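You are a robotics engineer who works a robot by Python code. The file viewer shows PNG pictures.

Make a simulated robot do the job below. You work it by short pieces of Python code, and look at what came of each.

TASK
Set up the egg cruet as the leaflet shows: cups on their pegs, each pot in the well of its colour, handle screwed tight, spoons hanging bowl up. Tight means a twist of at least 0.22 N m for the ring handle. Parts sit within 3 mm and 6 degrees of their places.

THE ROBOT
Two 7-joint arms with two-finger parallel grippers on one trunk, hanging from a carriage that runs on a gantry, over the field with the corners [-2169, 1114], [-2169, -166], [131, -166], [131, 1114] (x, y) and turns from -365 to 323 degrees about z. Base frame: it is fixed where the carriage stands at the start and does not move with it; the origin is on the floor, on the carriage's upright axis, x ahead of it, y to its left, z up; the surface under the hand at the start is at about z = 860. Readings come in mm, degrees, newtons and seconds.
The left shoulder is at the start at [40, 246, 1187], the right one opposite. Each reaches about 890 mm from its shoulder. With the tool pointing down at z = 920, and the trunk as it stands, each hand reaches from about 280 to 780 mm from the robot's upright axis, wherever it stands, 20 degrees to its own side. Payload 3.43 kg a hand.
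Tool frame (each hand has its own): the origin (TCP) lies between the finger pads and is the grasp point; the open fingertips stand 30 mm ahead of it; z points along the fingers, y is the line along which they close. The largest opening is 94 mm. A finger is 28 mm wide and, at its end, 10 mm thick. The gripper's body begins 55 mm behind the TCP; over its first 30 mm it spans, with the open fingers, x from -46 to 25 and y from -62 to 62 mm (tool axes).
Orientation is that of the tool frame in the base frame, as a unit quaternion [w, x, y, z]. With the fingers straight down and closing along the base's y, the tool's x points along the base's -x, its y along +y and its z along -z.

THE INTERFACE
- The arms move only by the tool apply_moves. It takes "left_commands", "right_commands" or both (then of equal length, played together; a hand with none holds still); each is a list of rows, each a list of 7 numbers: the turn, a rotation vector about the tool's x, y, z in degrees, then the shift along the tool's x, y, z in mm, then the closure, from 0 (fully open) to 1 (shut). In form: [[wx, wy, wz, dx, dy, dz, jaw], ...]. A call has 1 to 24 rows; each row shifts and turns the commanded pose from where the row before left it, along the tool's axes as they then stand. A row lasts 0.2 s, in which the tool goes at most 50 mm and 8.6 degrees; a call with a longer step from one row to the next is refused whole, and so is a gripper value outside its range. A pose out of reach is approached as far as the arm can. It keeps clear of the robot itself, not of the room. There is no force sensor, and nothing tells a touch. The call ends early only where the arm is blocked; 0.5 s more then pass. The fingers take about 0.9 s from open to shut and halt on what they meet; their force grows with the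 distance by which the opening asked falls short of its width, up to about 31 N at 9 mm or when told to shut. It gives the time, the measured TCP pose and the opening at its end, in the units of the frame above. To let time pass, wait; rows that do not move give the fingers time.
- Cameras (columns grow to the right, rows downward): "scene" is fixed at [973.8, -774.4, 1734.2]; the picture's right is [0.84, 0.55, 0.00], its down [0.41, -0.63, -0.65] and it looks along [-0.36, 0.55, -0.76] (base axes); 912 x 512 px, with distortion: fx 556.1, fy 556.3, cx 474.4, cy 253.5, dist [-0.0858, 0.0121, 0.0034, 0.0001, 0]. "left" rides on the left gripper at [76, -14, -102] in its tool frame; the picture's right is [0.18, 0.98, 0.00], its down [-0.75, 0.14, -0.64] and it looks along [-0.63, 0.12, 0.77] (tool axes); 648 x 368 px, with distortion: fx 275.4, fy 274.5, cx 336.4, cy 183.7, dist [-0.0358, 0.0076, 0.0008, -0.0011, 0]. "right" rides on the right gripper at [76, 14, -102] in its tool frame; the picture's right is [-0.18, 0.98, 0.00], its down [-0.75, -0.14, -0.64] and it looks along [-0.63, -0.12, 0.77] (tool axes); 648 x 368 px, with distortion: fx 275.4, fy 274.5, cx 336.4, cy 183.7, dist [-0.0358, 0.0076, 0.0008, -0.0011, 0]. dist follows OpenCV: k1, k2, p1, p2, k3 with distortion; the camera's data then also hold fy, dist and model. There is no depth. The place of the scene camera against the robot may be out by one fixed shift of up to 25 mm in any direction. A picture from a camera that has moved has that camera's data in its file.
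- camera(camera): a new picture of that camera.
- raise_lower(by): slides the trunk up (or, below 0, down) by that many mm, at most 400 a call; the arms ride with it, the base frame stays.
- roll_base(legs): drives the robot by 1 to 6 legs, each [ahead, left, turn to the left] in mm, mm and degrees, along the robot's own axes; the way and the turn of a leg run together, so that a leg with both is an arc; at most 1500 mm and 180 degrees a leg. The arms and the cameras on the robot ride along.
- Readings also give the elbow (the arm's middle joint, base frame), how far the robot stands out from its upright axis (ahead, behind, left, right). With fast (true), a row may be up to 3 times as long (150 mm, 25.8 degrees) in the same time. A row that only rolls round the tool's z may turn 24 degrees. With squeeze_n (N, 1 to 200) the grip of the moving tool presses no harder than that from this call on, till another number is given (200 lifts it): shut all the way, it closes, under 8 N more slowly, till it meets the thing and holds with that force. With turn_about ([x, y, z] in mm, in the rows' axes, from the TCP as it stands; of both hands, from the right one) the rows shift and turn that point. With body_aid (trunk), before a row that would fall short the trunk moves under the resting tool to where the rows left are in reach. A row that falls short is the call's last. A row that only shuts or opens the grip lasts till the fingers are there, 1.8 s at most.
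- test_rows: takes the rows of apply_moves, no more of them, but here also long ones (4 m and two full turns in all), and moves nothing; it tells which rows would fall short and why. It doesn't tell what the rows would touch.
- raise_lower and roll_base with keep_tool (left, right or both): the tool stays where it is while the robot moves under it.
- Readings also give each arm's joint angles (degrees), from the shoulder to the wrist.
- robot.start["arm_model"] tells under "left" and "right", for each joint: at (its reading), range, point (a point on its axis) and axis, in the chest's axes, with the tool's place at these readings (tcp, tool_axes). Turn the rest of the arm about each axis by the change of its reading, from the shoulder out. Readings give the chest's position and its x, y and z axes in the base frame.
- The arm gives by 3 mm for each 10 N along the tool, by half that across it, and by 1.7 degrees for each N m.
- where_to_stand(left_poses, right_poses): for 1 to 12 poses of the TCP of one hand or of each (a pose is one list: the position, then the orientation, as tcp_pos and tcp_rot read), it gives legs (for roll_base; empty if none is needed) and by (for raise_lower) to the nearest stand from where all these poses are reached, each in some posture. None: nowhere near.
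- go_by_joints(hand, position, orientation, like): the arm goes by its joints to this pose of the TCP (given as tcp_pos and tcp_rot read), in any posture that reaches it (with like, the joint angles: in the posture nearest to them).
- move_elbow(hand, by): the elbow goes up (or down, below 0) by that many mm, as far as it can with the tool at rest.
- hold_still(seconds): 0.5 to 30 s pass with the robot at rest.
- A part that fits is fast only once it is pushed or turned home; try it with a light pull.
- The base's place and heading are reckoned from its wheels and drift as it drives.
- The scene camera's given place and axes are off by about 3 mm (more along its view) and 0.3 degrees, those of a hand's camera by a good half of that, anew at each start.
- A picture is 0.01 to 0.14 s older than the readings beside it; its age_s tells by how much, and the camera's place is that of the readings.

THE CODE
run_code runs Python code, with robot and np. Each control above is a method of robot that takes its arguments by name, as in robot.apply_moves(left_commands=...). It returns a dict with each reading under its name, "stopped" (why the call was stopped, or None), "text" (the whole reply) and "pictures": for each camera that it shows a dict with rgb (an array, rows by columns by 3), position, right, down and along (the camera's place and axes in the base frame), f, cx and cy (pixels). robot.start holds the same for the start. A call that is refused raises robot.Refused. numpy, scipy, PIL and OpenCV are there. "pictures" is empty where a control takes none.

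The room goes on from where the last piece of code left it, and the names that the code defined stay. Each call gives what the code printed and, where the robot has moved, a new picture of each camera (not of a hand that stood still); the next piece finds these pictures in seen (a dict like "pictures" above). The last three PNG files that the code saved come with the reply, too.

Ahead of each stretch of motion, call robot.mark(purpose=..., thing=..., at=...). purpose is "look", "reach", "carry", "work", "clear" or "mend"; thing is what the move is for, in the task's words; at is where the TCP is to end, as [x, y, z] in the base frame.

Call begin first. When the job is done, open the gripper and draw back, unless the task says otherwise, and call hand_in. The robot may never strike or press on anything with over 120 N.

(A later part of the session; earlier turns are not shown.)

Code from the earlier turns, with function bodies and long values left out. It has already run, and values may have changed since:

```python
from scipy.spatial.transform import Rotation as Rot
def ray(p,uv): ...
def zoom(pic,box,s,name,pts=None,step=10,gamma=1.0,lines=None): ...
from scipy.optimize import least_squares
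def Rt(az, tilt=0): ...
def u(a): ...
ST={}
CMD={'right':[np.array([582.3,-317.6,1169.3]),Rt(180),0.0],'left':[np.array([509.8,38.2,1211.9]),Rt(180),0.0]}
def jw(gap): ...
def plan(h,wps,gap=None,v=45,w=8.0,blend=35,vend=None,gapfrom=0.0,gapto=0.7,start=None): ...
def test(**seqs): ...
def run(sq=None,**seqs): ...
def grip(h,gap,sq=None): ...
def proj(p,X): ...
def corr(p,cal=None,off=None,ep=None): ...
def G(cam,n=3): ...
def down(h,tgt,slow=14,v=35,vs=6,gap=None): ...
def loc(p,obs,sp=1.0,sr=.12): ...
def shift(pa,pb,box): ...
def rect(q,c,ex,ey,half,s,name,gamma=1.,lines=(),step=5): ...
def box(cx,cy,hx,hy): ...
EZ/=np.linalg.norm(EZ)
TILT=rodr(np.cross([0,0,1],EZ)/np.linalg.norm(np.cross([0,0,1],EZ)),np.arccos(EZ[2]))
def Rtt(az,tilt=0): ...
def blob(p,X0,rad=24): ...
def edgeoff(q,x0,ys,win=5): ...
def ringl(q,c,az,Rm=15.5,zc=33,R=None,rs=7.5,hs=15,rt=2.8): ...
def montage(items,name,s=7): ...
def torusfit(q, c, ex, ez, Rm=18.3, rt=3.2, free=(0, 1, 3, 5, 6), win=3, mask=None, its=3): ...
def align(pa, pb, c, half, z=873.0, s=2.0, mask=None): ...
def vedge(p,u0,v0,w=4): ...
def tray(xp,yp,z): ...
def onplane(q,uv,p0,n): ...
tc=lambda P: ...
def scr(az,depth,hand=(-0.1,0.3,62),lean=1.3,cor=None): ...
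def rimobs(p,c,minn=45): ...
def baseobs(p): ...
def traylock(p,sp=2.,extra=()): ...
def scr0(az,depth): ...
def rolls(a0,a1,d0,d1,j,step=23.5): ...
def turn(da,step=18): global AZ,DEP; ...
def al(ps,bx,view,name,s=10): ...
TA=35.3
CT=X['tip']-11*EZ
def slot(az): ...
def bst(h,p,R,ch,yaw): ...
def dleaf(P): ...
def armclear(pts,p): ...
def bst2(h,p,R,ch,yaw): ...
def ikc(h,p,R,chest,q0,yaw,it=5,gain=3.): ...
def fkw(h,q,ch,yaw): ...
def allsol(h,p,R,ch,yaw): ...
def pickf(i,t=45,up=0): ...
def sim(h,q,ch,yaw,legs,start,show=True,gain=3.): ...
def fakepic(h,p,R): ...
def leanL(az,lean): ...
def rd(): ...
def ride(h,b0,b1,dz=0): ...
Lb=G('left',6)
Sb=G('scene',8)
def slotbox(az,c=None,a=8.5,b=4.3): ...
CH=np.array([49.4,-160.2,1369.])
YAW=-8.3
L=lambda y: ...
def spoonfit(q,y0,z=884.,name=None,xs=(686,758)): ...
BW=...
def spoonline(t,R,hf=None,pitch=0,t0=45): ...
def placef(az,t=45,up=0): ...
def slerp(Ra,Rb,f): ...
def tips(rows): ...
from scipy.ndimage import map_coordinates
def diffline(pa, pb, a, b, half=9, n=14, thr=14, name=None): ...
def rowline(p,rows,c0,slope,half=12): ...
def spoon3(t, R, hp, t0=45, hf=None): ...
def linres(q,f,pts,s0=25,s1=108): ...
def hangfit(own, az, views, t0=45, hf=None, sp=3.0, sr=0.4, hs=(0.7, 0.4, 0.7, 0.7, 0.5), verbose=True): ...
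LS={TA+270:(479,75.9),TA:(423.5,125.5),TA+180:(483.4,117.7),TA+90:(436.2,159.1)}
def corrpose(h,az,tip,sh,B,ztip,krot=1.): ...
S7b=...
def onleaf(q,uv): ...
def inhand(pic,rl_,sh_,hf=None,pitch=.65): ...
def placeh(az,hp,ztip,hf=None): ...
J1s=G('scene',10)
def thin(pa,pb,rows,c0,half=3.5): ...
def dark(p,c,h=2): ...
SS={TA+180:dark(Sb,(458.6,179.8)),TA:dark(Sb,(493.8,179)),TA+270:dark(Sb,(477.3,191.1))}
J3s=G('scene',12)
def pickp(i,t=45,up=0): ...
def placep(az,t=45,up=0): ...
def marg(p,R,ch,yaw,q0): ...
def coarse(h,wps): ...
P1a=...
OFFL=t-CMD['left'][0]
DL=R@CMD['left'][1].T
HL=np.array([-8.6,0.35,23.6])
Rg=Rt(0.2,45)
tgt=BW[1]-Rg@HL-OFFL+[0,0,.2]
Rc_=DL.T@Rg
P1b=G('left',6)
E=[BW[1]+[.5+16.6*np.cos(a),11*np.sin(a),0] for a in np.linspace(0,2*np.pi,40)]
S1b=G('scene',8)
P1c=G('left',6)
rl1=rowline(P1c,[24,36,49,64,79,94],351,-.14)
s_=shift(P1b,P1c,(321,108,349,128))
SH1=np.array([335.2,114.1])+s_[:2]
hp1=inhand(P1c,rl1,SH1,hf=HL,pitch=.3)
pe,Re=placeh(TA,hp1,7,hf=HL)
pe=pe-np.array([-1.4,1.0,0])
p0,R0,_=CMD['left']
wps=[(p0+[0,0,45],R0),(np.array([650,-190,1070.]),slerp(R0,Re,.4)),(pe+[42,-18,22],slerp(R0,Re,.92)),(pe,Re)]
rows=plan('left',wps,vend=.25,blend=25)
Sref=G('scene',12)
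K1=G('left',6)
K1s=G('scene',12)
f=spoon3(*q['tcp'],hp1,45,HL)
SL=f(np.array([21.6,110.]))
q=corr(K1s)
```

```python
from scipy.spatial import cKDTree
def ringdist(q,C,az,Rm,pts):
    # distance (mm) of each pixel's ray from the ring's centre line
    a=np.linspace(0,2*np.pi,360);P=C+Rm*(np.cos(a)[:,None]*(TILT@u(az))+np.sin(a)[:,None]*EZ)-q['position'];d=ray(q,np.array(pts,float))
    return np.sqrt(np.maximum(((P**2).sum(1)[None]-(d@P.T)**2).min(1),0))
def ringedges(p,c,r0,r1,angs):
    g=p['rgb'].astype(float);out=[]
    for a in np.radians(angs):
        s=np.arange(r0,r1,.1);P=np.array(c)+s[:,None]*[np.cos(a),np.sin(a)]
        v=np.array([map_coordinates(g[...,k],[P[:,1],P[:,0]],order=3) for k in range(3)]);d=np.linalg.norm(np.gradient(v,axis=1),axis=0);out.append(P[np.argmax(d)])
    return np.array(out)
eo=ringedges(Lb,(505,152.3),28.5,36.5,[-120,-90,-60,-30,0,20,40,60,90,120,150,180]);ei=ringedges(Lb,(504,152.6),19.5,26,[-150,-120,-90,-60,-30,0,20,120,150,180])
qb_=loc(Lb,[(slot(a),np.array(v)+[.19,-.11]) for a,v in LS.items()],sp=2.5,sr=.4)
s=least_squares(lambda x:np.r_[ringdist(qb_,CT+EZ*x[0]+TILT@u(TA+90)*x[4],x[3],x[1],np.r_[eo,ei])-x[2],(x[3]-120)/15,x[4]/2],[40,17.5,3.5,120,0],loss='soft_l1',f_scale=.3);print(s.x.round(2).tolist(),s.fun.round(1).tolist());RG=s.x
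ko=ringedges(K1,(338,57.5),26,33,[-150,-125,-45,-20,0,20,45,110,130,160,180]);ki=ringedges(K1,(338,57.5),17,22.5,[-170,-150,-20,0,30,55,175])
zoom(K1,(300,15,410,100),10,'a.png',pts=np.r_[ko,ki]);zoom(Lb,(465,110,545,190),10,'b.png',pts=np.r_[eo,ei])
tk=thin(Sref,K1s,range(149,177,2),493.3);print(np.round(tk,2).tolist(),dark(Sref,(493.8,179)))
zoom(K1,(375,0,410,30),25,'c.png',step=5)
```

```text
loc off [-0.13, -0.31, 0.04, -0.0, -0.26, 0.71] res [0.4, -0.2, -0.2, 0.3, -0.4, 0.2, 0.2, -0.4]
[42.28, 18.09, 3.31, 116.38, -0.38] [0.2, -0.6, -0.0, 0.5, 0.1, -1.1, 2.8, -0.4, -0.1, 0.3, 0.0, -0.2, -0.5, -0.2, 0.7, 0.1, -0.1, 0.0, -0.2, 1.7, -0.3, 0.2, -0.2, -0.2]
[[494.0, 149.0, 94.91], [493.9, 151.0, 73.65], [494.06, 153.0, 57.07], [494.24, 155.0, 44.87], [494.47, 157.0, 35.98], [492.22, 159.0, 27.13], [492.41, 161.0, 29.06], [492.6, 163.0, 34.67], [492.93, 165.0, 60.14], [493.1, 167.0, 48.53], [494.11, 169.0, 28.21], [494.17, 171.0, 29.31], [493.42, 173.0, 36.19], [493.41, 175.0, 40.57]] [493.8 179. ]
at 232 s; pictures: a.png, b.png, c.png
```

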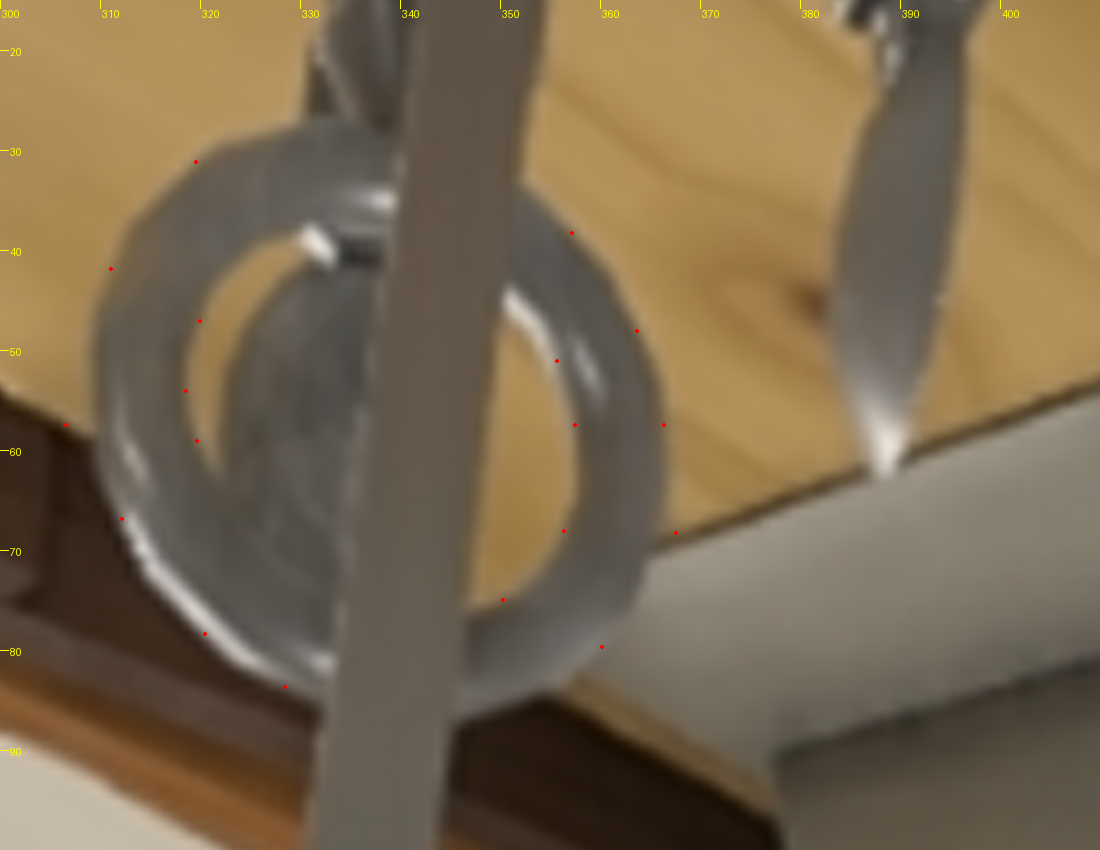

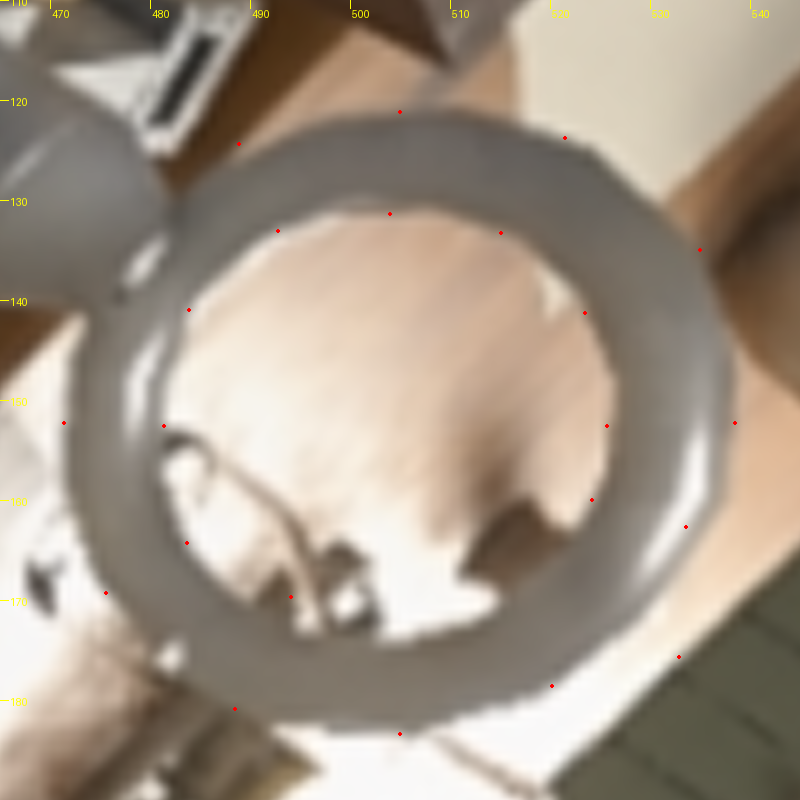

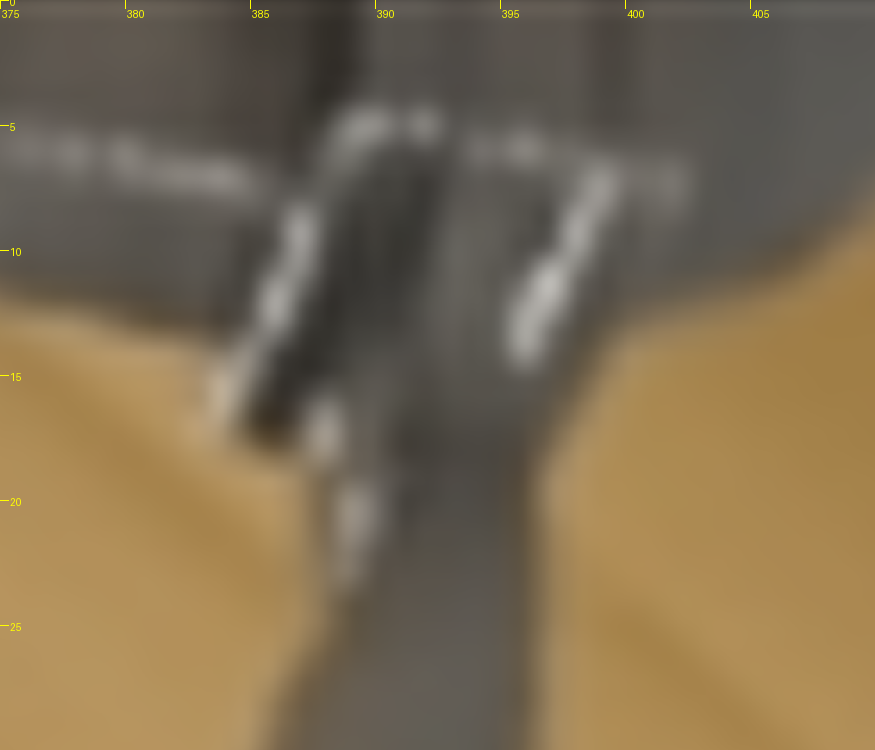

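```python
from scipy.special import erf
def matte(pa,pb,r0,r1,c0,rref,slope0=0.,sprior=.02,w0=1.9):
    A=pa['rgb'].astype(float);B_=pb['rgb'].astype(float);cs=np.arange(int(round(c0))-5,int(round(c0))+6);rs=np.arange(r0,r1+1)
    a=A[np.ix_(rs,cs)];b=B_[np.ix_(rs,cs)]
    def prof(x,w,s): return .5*(erf((x+w/2)/(s*1.414))-erf((x-w/2)/(s*1.414)))
    def res(p,full=False):
        x=cs[None]-(p[0]+p[1]*(rs[:,None]-rref));s=abs(p[3]);k=p[4]
        al=(1+k)*prof(x,p[2],s)-k*prof(x,p[2],np.hypot(s,1.2));da=(1+k)*(prof(x+.3,p[2],s)-prof(x-.3,p[2],s))
        y=b-a+al[...,None]*a;t=((rs-rs.mean())/len(rs))[:,None]*np.ones_like(al);out=[]
        M=np.c_[al.ravel(),da.ravel(),(al*t).ravel()]
        for ch in range(3):
            yy=y[...,ch];yy=yy-np.r_[(b-a)[:,:2,ch].T,(b-a)[:,-2:,ch].T].mean(0)[:,None]
            co=np.linalg.lstsq(M,yy.ravel(),rcond=None)[0];out.append(yy.ravel()-M@co)
        return np.r_[np.concatenate(out)/12,(p[1]-slope0)/sprior,(p[2]-w0)/.2,(p[4]-.5)/.3]
    s=least_squares(res,[c0,slope0,w0,.7,.5]);C=np.linalg.inv(s.jac.T@s.jac);return s.x.round(3).tolist(),round(np.sqrt(C[0,0]),3),round(np.std(s.fun[:-3])*12,2)
for a in (TA+180,TA):
    P=proj(corr(Sb),[slot(a),slot(a)+EZ*88]);print(a,P.round(2).tolist(),(P[1,0]-P[0,0])/(P[1,1]-P[0,1]))
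print('J3 (in slot 458.65)',matte(S7b,J3s,149,176,458.2,179.8,.03))
print('J1',matte(S7b,J1s,147,175,458.8,179.8,.03))
print('K1 (slot 493.8)',matte(Sref,K1s,141,174,493.4,179,-.02))
print('K1 low',matte(Sref,K1s,158,174,493.4,179,-.02,.008))
```

```text
215.3 [[459.03, 179.89], [457.88, 145.04]] 0.033010152741697066
35.3 [[494.26, 178.9], [495.18, 144.04]] -0.026530117578390796
J3 (in slot 458.65) ([458.091, 0.038, 1.368, 0.577, -0.165], np.float64(0.076), np.float64(4.95))
J1 ([458.948, 0.015, 1.618, 0.38, 0.131], np.float64(0.062), np.float64(4.36))
K1 (slot 493.8) ([492.836, -0.031, 1.334, 0.905, 0.584], np.float64(0.122), np.float64(7.02))
K1 low ([493.109, -0.022, 1.716, 0.996, 0.216], np.float64(0.129), np.float64(4.61))
at 232 s; pictures: none, as the robot has not moved
```

```python
RGC=CT+EZ*RG[0]
def ringcentre(p,pts):
    q=corr(p);ex=q['right'];ey=q['down']
    s=least_squares(lambda x:np.r_[ringdist(q,RGC+ex*x[0]+ey*x[1],x[2],RG[1],pts)-x[3],(x[2]-RG[3])/6,(x[3]-3.3)/.3],[0,0,RG[3],3.3],loss='soft_l1',f_scale=.25)
    print('ring',s.x.round(2).tolist(),s.fun.round(1).tolist());return proj(q,RGC+ex*s.x[0]+ey*s.x[1])[0]
rc=ringcentre(K1,np.r_[ko[[0,1,2,3,4,6,7,8,9]],ki]);print(rc,proj(corr(K1),RGC))
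sl_=np.array([(493.1-.028*(r-179),r) for r in (145,160,175)])
vs=[(K1s,dict(slots=SS,line=sl_,sg=.15)),(K1,dict(sh=SH1,line=rl1,pts=[(RGC,rc),(slot(TA+270),(393.0,12.0))],sg=.45))]
tip,sh,B,xx=hangfit(K1,TA,vs,hf=HL)
fq=spoon3(*corr(K1,off=xx[:6])['tcp'],xx[6:11],45,HL)
zoom(K1s,(480,160,510,190),25,'a.png',step=5)
d=np.abs(K1s['rgb'].astype(float)-Sref['rgb']).max(2);print(np.round(d[170:182,490:498]).astype(int))
```

```text
ring [0.26, -0.91, 113.15, 3.28] [-0.1, -0.1, -0.2, -0.2, -0.2, 0.0, -0.1, 0.1, -0.0, -0.0, 0.3, -0.4, -0.1, 0.2, 0.3, 0.1, -0.5, -0.1]
[338.8  57.1] [[338.4  58.4]]
own off [-0.46, -0.2, -0.02, -1.36, -0.39, 0.1] in hand [0.63, -0.24, 0.62, 0.34, -0.47] others [0.09, -0.11, -0.01, 0.28, -0.16, 0.19]
res [0.3, 0.9, 0.6, -1.1, -1.2, 0.2, -0.0, 0.1, 0.1, -0.9, -0.5, 1.0, 0.5, -0.3, 0.4, -0.1, -0.0, -0.3, -0.2, 0.1, -0.5]
tip r,t,z [-1.63, -0.9, 7.28] sd [0.36, 0.51, 0.65] shoulder [-1.42, 0.14, 95.68]
[[26 26 28 41 51 45 39 34]
 [27 26 27 45 52 44 38 34]
 [27 28 32 52 51 42 37 34]
 [28 30 41 64 52 39 35 34]
 [30 30 40 63 53 39 35 34]
 [29 30 42 67 57 42 35 32]
 [29 30 43 59 47 35 30 32]
 [26 26 27 24 23 21 19 26]
 [17 18 17  7  6 11 13 17]
 [ 7 10 15  8  4  9 11 11]
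 [ 4  8 17 11  6  9  8 11]
 [ 0  4 11  7  5  5  4 10]]
at 232 s; pictures: a.png
```

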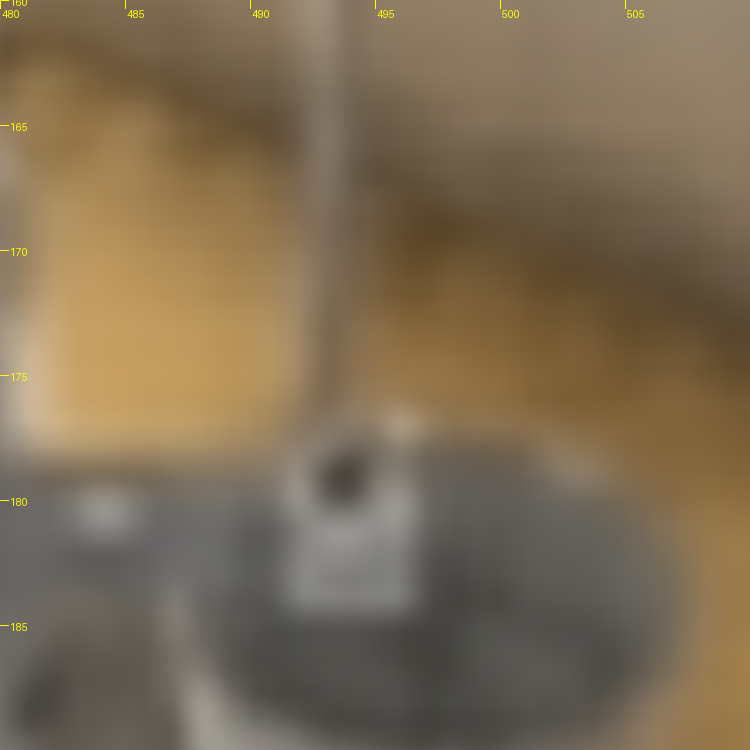

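```python
pn,Rn_=corrpose('left',TA,tip+[.1,0,0],sh+[.1,0,0],B,1.6);print(pn-CMD['left'][0])
run(left=plan('left',[(pn,Rn_)],v=5,w=2))
K2=G('left',6);K2s=G('scene',14)
def kfit(K,Ks,prev,name='a.png'):
    m=matte(Sref,Ks,142,175,493.8,179,-.0265,.008);m2=matte(Sref,Ks,158,175,493.8,179,-.0265,.006);print('matte',m,m2)
    print('thin',np.round(thin(Sref,Ks,[150,152,173,175],493.9)[:,0],2).tolist())
    c=proj(corr(K,off=prev[:6]),RGC)[0]
    o=ringedges(K,c+[-.8,.4],26,33,[-150,-125,-45,-20,0,45,110,130,160]);i=ringedges(K,c+[-.8,.4],17,22.5,[-170,-150,-20,0,30,55,175])
    rc=ringcentre(K,np.r_[o,i]);s5=shift(K1,K,(381,2,404,30));print('ring',rc,c,'slot shift',s5)
    c0=(m[0][0]+m2[0][0])/2+.1;sl_=np.array([(c0-.0265*(r-179),r) for r in (145,160,175)])
    zoom(Ks,(480,160,510,190),25,name,step=5)
    return hangfit(K,TA,[(Ks,dict(slots=SS,line=sl_,sg=.15)),(K,dict(sh=SH1,line=rl1,pts=[(RGC,rc),(slot(TA+270),np.array((393.0,12.0))+s5[:2])],sg=.45))],hf=HL)
tip2,sh2,B,xx2=kfit(K2,K2s,xx)
```

```text
[ 1.4  0.2 -5.6]
left cmd [ 568.2  -12.2 1111.8] err [ 1.   1.3 -0.3] [-0.31, -0.36, -0.04] gap 20.8 q [103, 32, -126, 72, -72, 64, -12] el [ 440.  190. 1422.] ch [48.9, -161.8, 1370.0] t 232.9
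matte ([493.131, -0.031, 1.571, 0.846, 0.497], np.float64(0.099), np.float64(6.36)) ([493.142, -0.024, 1.723, 0.918, 0.087], np.float64(0.122), np.float64(4.16))
thin [494.51, 494.38, 494.17, 494.32]
ring [0.11, -1.68, 113.23, 3.3] [-0.2, -0.2, -0.2, -0.1, -0.2, 0.0, -0.1, 0.0, 0.2, 0.0, 0.3, -2.5, 0.1, 0.4, 0.8, 0.2, -0.5, 0.0]
ring [337.9  64.9] [337.8  65.8] slot shift [-2.19, 2.14, 0.55]
own off [-3.35, -0.6, -0.28, -3.43, 1.33, -1.32] in hand [0.62, -0.27, 0.41, -0.63, -0.52] others [0.06, -0.08, -0.02, 0.35, -0.07, 0.14]
res [0.4, 0.9, 0.7, -1.1, -1.1, 0.2, 0.3, 0.0, -0.3, -1.7, -2.6, 1.6, 2.7, -0.3, 0.3, -0.1, -0.0, -0.3, -0.2, 0.1, -0.4]
tip r,t,z [-1.66, -2.64, 1.03] sd [0.39, 0.63, 0.97] shoulder [-1.07, 1.28, 89.34]
at 233 s; pictures: scene, left, a.png
```

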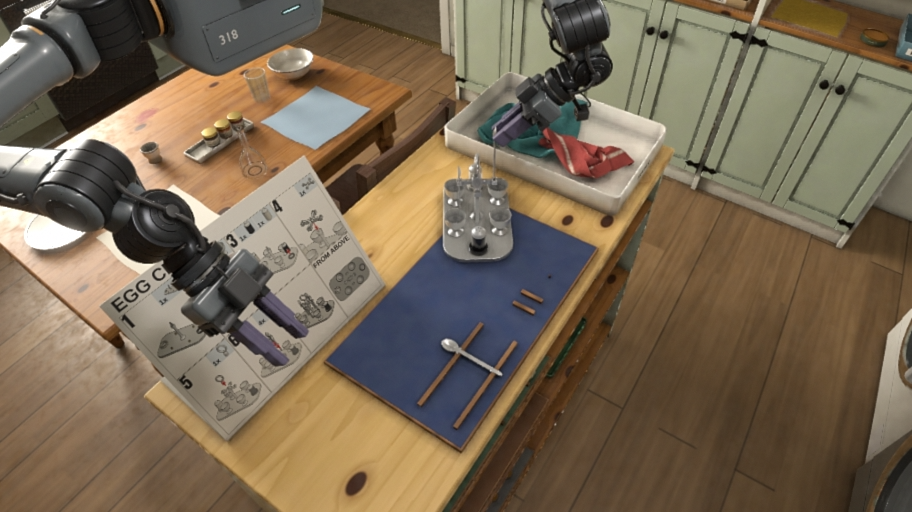

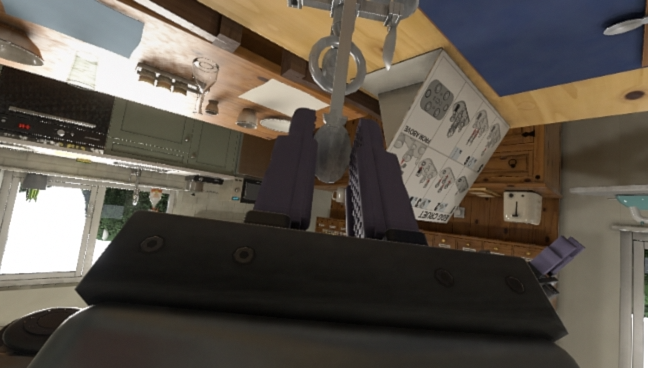

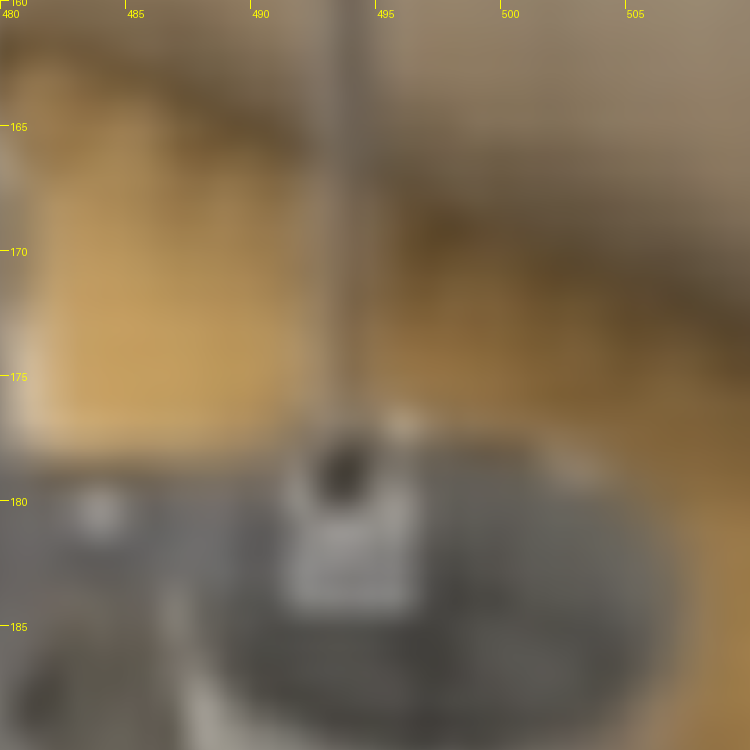

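```python
print('finger in scene',shift(K1s,K2s,(489,122,520,146)))
q=corr(K2,off=xx[:6])
zoom(K2,(280,0,410,45),11,'a.png',step=5,lines=[proj(q,slotbox(TA+90*k)) for k in range(4)],gamma=.8)
zoom(K2,(375,5,410,35),25,'c.png',step=5)
print(proj(q,[slot(TA+270),slot(TA+90),slot(TA)]).round(1).tolist())
```

```text
finger in scene [0.76, 1.68, 0.89]
[[393.2, 21.6], [294.9, 0.8], [354.7, -30.8]]
at 233 s; pictures: a.png, c.png
```

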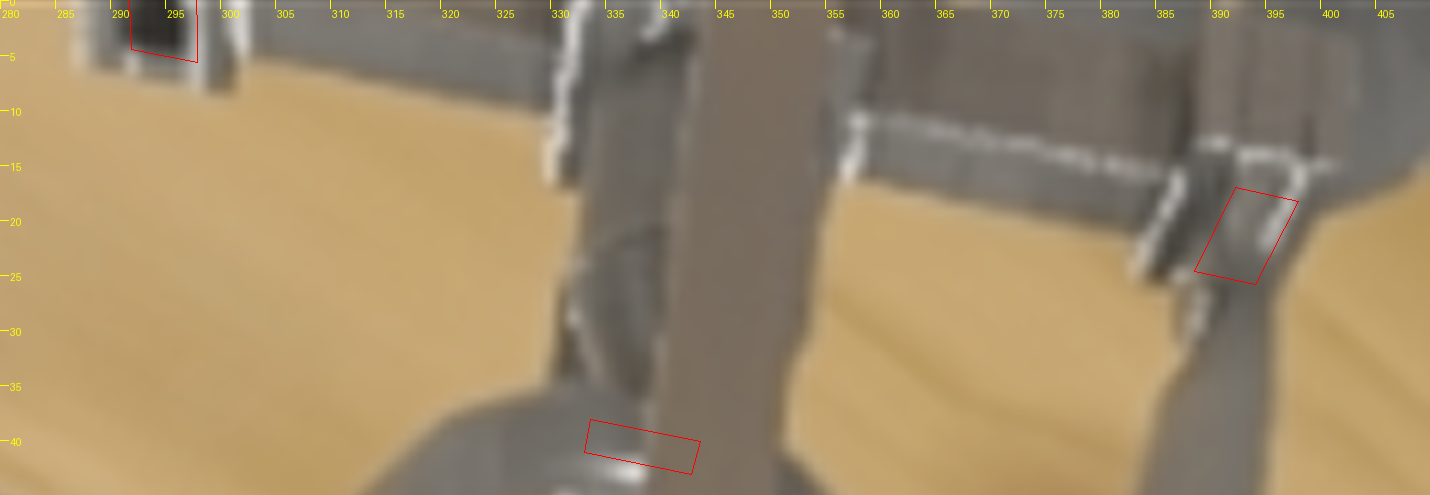

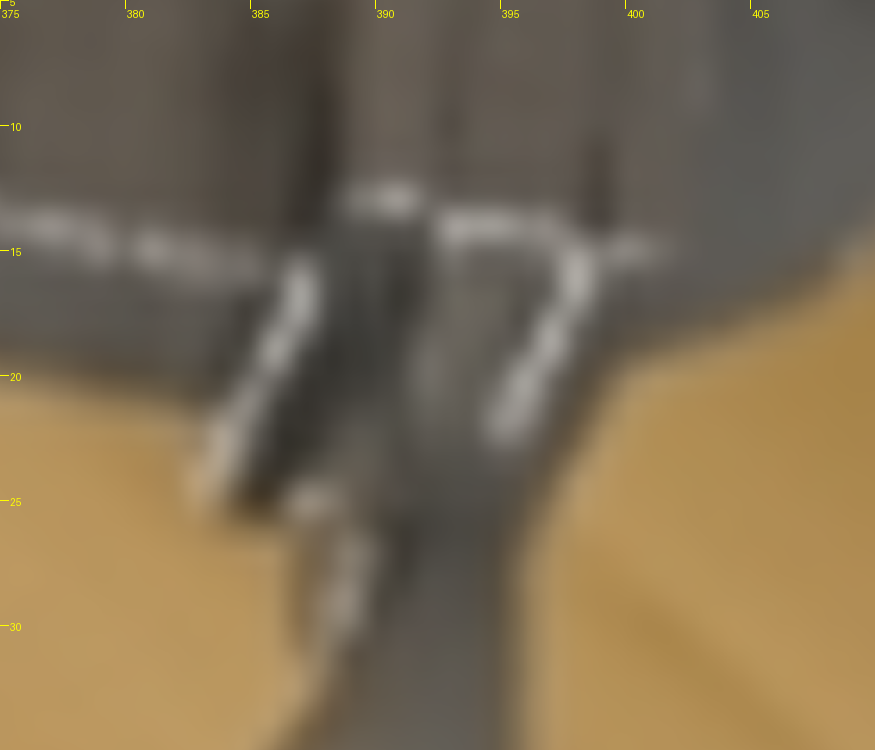

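```python
sl_=np.array([(493.7-.0265*(r-179),r) for r in (145,160,175)])
tip2,sh2,B,xx2=hangfit(K2,TA,[(K2s,dict(slots=SS,line=sl_,sg=.15)),(K2,dict(sh=SH1,line=rl1,pts=[(RGC,(337.9,64.9)),(slot(TA+270),(392.5,20.2)),(slot(TA+90),(294.3,0.))],sg=.45))],hf=HL)
```

```text
own off [-0.54, -0.3, -0.09, -1.46, -0.73, 0.71] in hand [0.62, -0.24, 0.65, 0.36, -0.47] others [0.08, -0.11, -0.01, 0.29, -0.17, 0.2]
res [0.3, 0.9, 0.6, -1.1, -1.2, 0.2, -0.0, 0.1, 0.1, -1.0, -0.2, 0.8, 0.5, 0.2, -0.3, -0.3, 0.4, -0.1, -0.0, -0.3, -0.2, 0.1, -0.5]
tip r,t,z [-0.38, -0.47, 2.16] sd [0.37, 0.46, 0.57] shoulder [-0.4, -0.27, 90.56]
at 233 s; pictures: none, as the robot has not moved
```

```python
p0=CMD['left'][0].copy()
run(left=[(p0+B@np.array([.25,.35,-1.8]),Rn_,1.0),(p0+B@np.array([.25,.35,-4.6]),Rn_,1.0)])
K3=G('left',6);K3s=G('scene',14)
c=proj(corr(K3,off=xx2[:6]),RGC)[0]
o=ringedges(K3,c+[-.8,.4],26,33,[-150,-125,-45,-20,0,45,110,130,160]);i=ringedges(K3,c+[-.8,.4],17,22.5,[-170,-150,-20,0,30,55,175])
print('ring seen',ringcentre(K3,np.r_[o,i]),'if free',c,'before',proj(corr(K2,off=xx2[:6]),RGC)[0])
print('in hand',shift(K2,K3,(316,126,348,180)),'finger in scene',shift(K2s,K3s,(489,124,520,148)),'tray',shift(K2s,K3s,(468,160,490,256)))
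zoom(K3s,(480,160,510,190),25,'a.png',step=5)
q=corr(K3,off=xx2[:6]);zoom(K3,(280,0,410,45),11,'b.png',step=5,lines=[proj(q,slotbox(TA+90*k)) for k in range(4)],gamma=.8)
```

```text
left cmd [ 568.2  -11.8 1107.2] err [-1.2 -0.   0.6] [-0.31, -0.36, -0.04] gap 20.8 q [103, 32, -127, 72, -72, 64, -12] el [ 444.  192. 1420.] ch [48.9, -161.9, 1370.0] t 233.5
ring [0.29, -1.2, 113.11, 3.3] [-0.2, -0.1, -0.3, -0.3, -0.1, -0.0, -0.0, -0.0, 0.2, 0.2, 0.3, -0.6, -0.0, 2.1, 0.6, 0.1, -0.5, -0.0]
ring seen [337.7  71.9] if free [337.1  71.2] before [337.5  64.8]
in hand [0.06, 0.26, 0.98] finger in scene [0.81, 1.43, 0.91] tray [0.01, -0.0, 1.0]
at 234 s; pictures: scene, left, a.png, b.png
```

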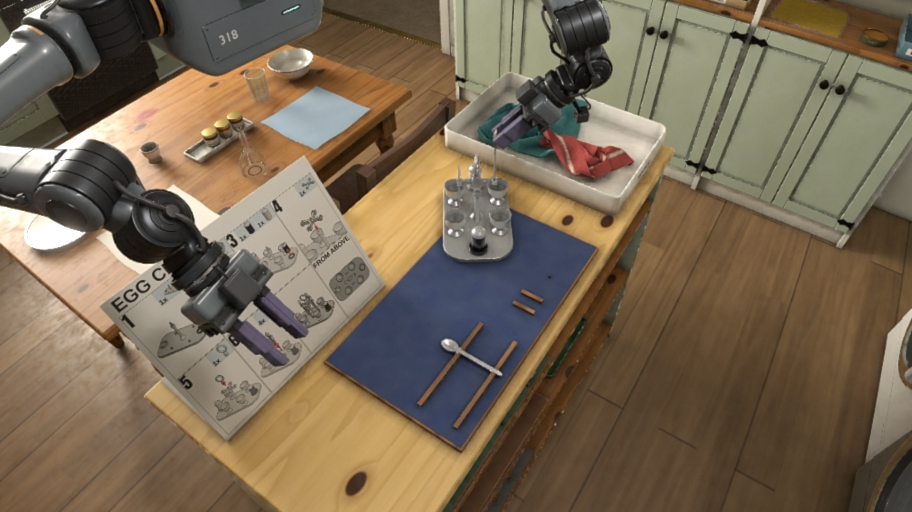

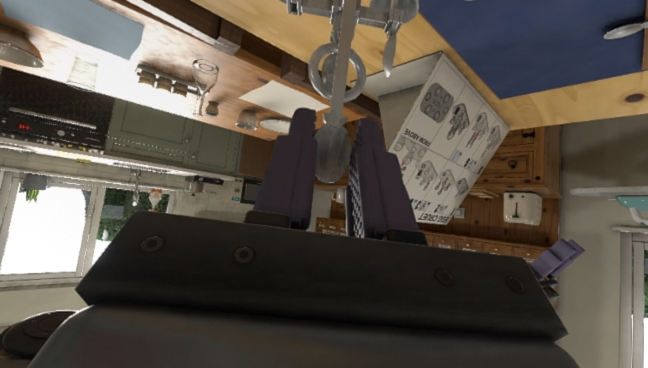

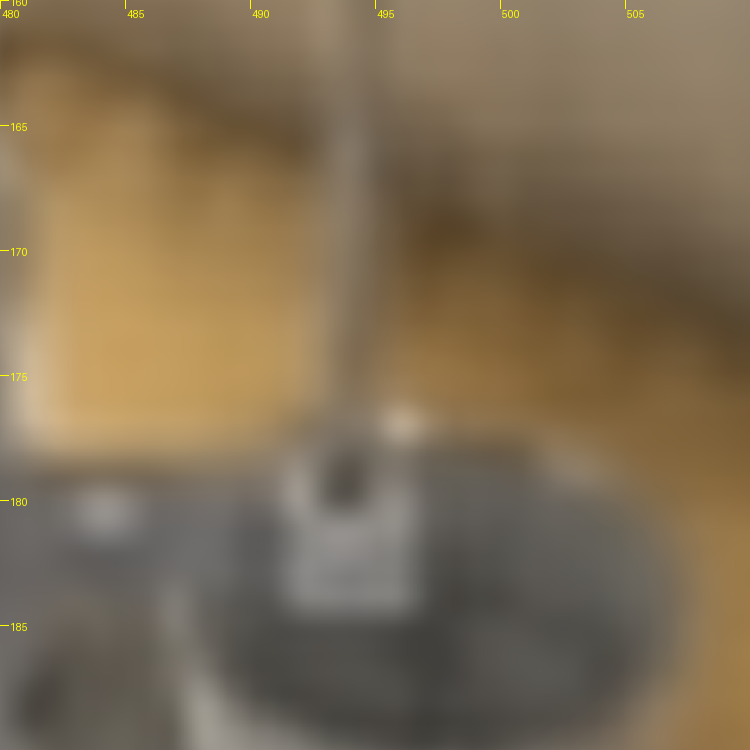

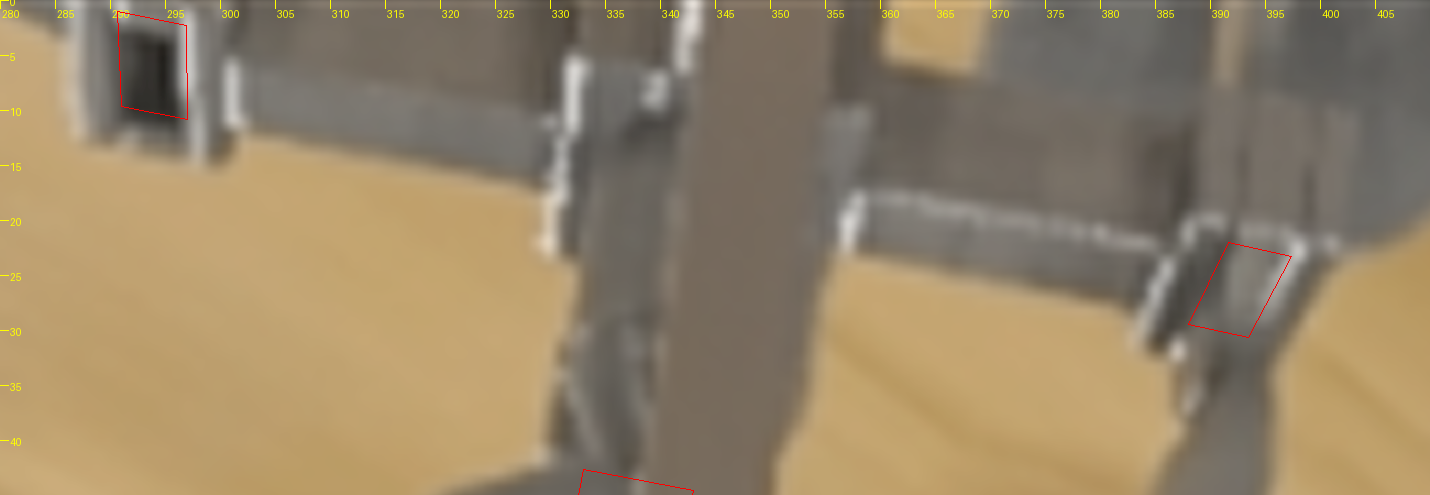

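```python
p0=CMD['left'][0]+B@np.array([-.4,0,0])
run(left=[(p0-EZ*d,Rn_,1.0) for d in (2,5,8)])
K4=G('left',4);s_=shift(K2,K4,(316,126,348,180));print('in hand',s_)
c=proj(corr(K4,off=xx2[:6]),RGC)[0]
o=ringedges(K4,c+[-.8,.4],26,33,[-150,-125,-45,-20,0,45,110,130,160]);i=ringedges(K4,c+[-.8,.4],17,22.5,[-170,-150,-20,0,30,55,175]);rc=ringcentre(K4,np.r_[o,i]);print(rc,c)
if abs(s_[1])<1.2 and abs(rc[1]-c[1])<2.5:
    run(left=[(p0-EZ*d,Rn_,1.0) for d in (13,23,36,49,61,71,78,82.5,84.6)])
K5=G('left',5);K5s=G('scene',8);print('tray',shift(K2s,K5s,(468,200,490,256)))
zoom(K5,(260,40,410,190),6,'b.png',gamma=.75)
```

```text
left cmd [ 568.   -12.1 1099.2] err [-0.2  1.3 -1. ] [-0.31, -0.36, -0.04] gap 20.8 q [102, 31, -126, 71, -71, 63, -12] el [ 442.  188. 1417.] ch [48.9, -161.9, 1370.0] t 234.4
in hand [0.06, 0.24, 0.95]
ring [0.19, -1.14, 110.89, 3.24] [-0.2, -0.3, -0.5, -0.2, -0.1, 0.1, -0.4, -0.5, 0.6, 0.1, 2.3, -0.5, 0.0, 0.3, 0.4, -0.2, -0.9, -0.2]
[336.2  82.4] [335.8  81.8]
left cmd [ 568.9  -13.1 1022.6] err [-1.1  0.6 -0.7] [-0.25, -0.35, -0.19] gap 20.8 q [93, 28, -128, 64, -66, 61, -13] el [ 450.  168. 1367.] ch [48.9, -161.8, 1370.0] t 236.7
tray [-0.0, 0.02, 1.0]
at 237 s; pictures: scene, left, b.png
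```

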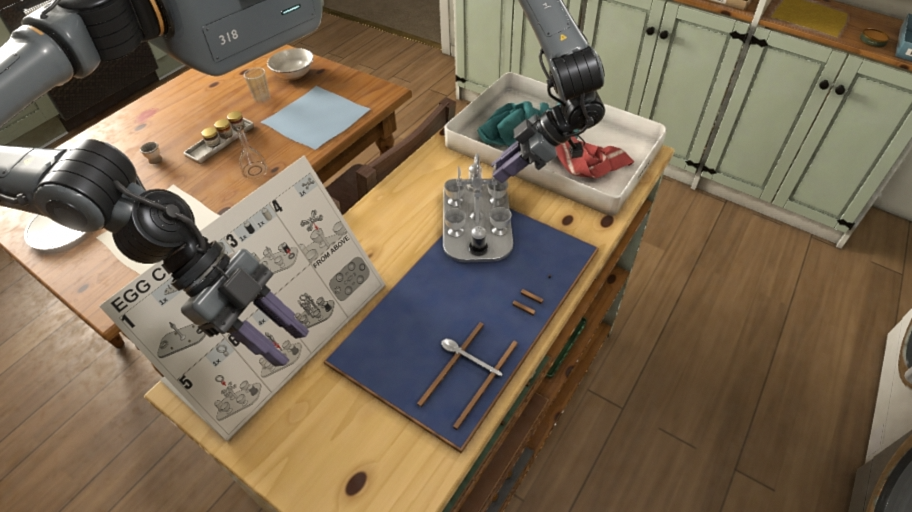

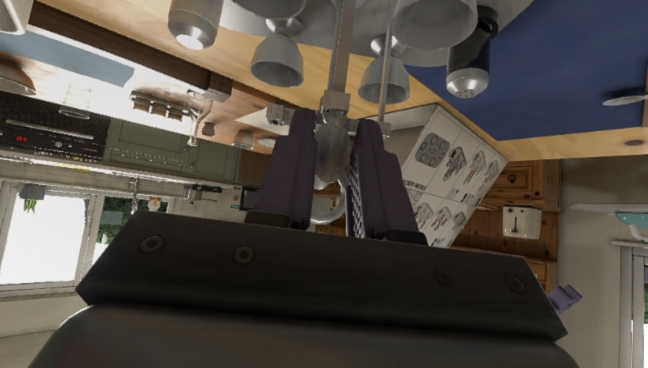

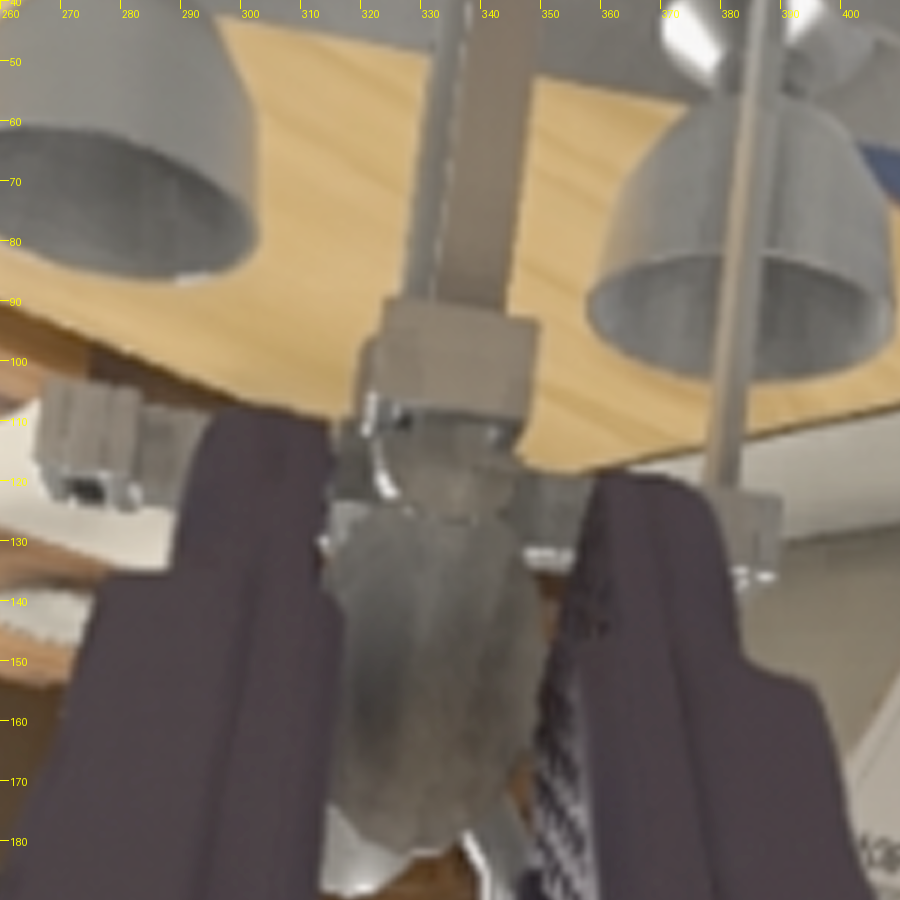

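```python
HU=np.array([8.3-1.9,0.35,23.6])
def longway(Ra,Rb,f):
    rv=Rot.from_matrix(Ra.T@Rb).as_rotvec();a=np.linalg.norm(rv);return Ra@Rot.from_rotvec(rv/a*(a-2*np.pi)*f).as_matrix()
def dcruet(P):
    P=np.atleast_2d(P);r=np.hypot(P[:,0]-519,P[:,1]+47)
    a=np.hypot(np.maximum(r-42,0),np.maximum(P[:,2]-1028,0));b=np.hypot(np.maximum(r-22,0),np.maximum(P[:,2]-1054,0));c=np.hypot(np.maximum(r-135,0),np.maximum(P[:,2]-946,0))
    return np.minimum(np.minimum(a,b),c)
BODY=np.array([[x,y,z] for x in(-46,25) for y in(-62,0,62) for z in(-55,-85)]+[[76+a,-14+b,-102+c] for a in(-22,22) for b in(-22,22) for c in(-22,15)])
def clear(rows,hf=None):
    out=[]
    for p,R,j in rows:
        Pb=p+BODY@R.T;F=p+np.array([[x,y,30] for x in(-14,14) for y in(-27,27)])@R.T
        s=f'{np.round(p).astype(int).tolist()} body {dcruet(Pb).min():.0f} leaf {dleaf(Pb).min():.0f} zmin {Pb[:,2].min():.0f} fing {dcruet(F).min():.0f}'
        if hf is not None:
            T=p+(hf+np.outer(np.linspace(0,110,8),[-.707,0,.707]))@R.T;s+=f' tip {np.round(T[-1]).astype(int).tolist()} spoon {dcruet(T).min():.0f}'
        print('  ',s)
p0,R0,_=CMD['left'];pb=p0-R0[:,2]*45
pe,Re=pickp(2,up=30)
wl=[(pb,R0),(np.array([690,-140,1095.]),slerp(R0,Re,.45)),(pe+[12,25,70],slerp(R0,Re,.95)),(pe,Re)]
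rowsL=plan('left',wl,start=(p0,R0,jw(34)),blend=22);clear(rowsL)
pg,Rg=pickp(2);pf,Rf=placep(TA+90,up=96)
wc=[(pg+[0,0,45],Rg),(np.array([650,-200,1060.]),longway(Rg,Rf,.3)),(np.array([630,-10,1115.]),longway(Rg,Rf,.62)),(np.array([510,62,1130.]),longway(Rg,Rf,.9)),(pf+[-8,14,10],Rf),(pf,Rf)]
sim('left',np.array(ST['r']['left_joint angles']),CH,YAW,[('u',wl+[(pg,Rg)]),('125u',wc),('125',[placep(TA+90)])],CMD['left'],gain=5)
rc_=plan('left',wc,start=(pg,Rg,1),blend=25);clear(rc_,HU)
r=test(left=rowsL);r=test(left=rowsL+rc_)
```

```text
[580, -5, 1037] body 79 leaf 360 zmin 1030 fing 8
   [602, -7, 1058] body 106 leaf 386 zmin 1051 fing 24
   [614, -25, 1063] body 102 leaf 390 zmin 1056 fing 28
   [626, -42, 1068] body 98 leaf 380 zmin 1060 fing 38
   [638, -60, 1073] body 93 leaf 366 zmin 1065 fing 50
   [649, -78, 1078] body 87 leaf 354 zmin 1070 fing 68
   [661, -96, 1083] body 85 leaf 344 zmin 1075 fing 88
   [673, -114, 1088] body 89 leaf 337 zmin 1080 fing 110
   [683, -132, 1092] body 96 leaf 332 zmin 1083 fing 120
   [687, -151, 1089] body 80 leaf 317 zmin 1081 fing 124
   [684, -171, 1080] body 60 leaf 291 zmin 1072 fing 124
   [681, -191, 1070] body 49 leaf 265 zmin 1062 fing 126
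   [677, -211, 1060] body 55 leaf 243 zmin 1052 fing 132
   [673, -232, 1050] body 58 leaf 216 zmin 1042 fing 137
   [669, -252, 1040] body 75 leaf 183 zmin 1032 fing 139
   [666, -272, 1030] body 81 leaf 152 zmin 1022 fing 142
   [662, -292, 1020] body 89 leaf 127 zmin 1012 fing 148
   [658, -313, 1010] body 111 leaf 115 zmin 1002 fing 156
   [652, -333, 980] body 114 leaf 97 zmin 972 fing 164
   [646, -345, 948] body 113 leaf 78 zmin 940 fing 170
   [644, -350, 935] body 114 leaf 70 zmin 927 fing 172
  u: n22 margin 13 err 0.0 leaf 131 q [57, -10, -90, 46, -24, -60, 116] el [ 383.  -51. 1189.] wr [ 509. -350. 1039.]
  125u: n30 margin 0 err 83.7 leaf 141 q [104, 84, -121, 138, -30, -12, -94] el [ 235.  399. 1368.] wr [ 406.  113. 1249.]
  125: n4 margin 7 err 0.0 leaf 316 q [88, 77, -126, 129, -11, -16, -108] el [ 270.  384. 1347.] wr [ 407.  111. 1154.]
   [644, -350, 924] body 112 leaf 65 zmin 916 fing 172 tip [766, -349, 903] spoon 197
   [644, -337, 958] body 108 leaf 76 zmin 944 fing 162 tip [767, -343, 940] spoon 186
   [645, -319, 972] body 100 leaf 77 zmin 950 fing 147 tip [767, -335, 960] spoon 170
   [646, -301, 986] body 80 leaf 80 zmin 956 fing 135 tip [767, -327, 977] spoon 155
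   [647, -283, 999] body 57 leaf 91 zmin 964 fing 127 tip [765, -319, 993] spoon 143
   [647, -265, 1012] body 50 leaf 114 zmin 974 fing 123 tip [762, -311, 1008] spoon 134
   [648, -247, 1026] body 43 leaf 144 zmin 985 fing 123 tip [759, -303, 1022] spoon 128
   [649, -229, 1039] body 48 leaf 164 zmin 997 fing 116 tip [754, -294, 1035] spoon 125
   [649, -210, 1052] body 35 leaf 181 zmin 1011 fing 110 tip [748, -285, 1046] spoon 126
   [649, -190, 1062] body 13 leaf 189 zmin 1024 fing 104 tip [741, -273, 1054] spoon 126
   [647, -169, 1069] body 0 leaf 194 zmin 1030 fing 100 tip [732, -259, 1057] spoon 125
   [645, -148, 1075] body 8 leaf 205 zmin 1034 fing 98 tip [722, -243, 1059] spoon 126
   [642, -126, 1081] body 23 leaf 223 zmin 1040 fing 101 tip [711, -227, 1059] spoon 130
   [640, -105, 1088] body 13 leaf 245 zmin 1047 fing 106 tip [701, -209, 1059] spoon 125
   [638, -83, 1094] body 17 leaf 271 zmin 1055 fing 103 tip [691, -189, 1058] spoon 120
   [635, -62, 1100] body 12 leaf 298 zmin 1058 fing 95 tip [681, -169, 1057] spoon 118
   [633, -40, 1106] body 18 leaf 327 zmin 1061 fing 92 tip [671, -146, 1055] spoon 117
   [629, -20, 1112] body 41 leaf 347 zmin 1064 fing 91 tip [660, -125, 1053] spoon 110
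   [619, -5, 1116] body 57 leaf 348 zmin 1068 fing 88 tip [644, -107, 1049] spoon 94
   [605, 5, 1118] body 74 leaf 346 zmin 1071 fing 83 tip [624, -92, 1043] spoon 72
   [589, 14, 1120] body 85 leaf 344 zmin 1074 fing 79 tip [604, -76, 1037] spoon 48
   [574, 24, 1122] body 97 leaf 345 zmin 1080 fing 75 tip [584, -60, 1031] spoon 25
   [558, 33, 1124] body 112 leaf 349 zmin 1086 fing 68 tip [566, -43, 1026] spoon 5
   [543, 42, 1126] body 125 leaf 355 zmin 1093 fing 66 tip [549, -25, 1022] spoon 0
   [527, 51, 1128] body 139 leaf 364 zmin 1101 fing 68 tip [533, -6, 1018] spoon 1
   [513, 54, 1129] body 150 leaf 368 zmin 1110 fing 71 tip [518, 6, 1015] spoon 11
   [499, 46, 1129] body 155 leaf 360 zmin 1118 fing 69 tip [507, 8, 1011] spoon 15
   [487, 29, 1128] body 151 leaf 337 zmin 1125 fing 63 tip [498, 2, 1007] spoon 11
   [481, 12, 1124] body 142 leaf 316 zmin 1129 fing 57 tip [494, -8, 1003] spoon 5
   [485, 1, 1117] body 128 leaf 306 zmin 1122 fing 46 tip [498, -18, 996] spoon 0
TEST 21 rows: every row is in reach
TEST 51 rows: every row is in reach
at 237 s; pictures: scene
```

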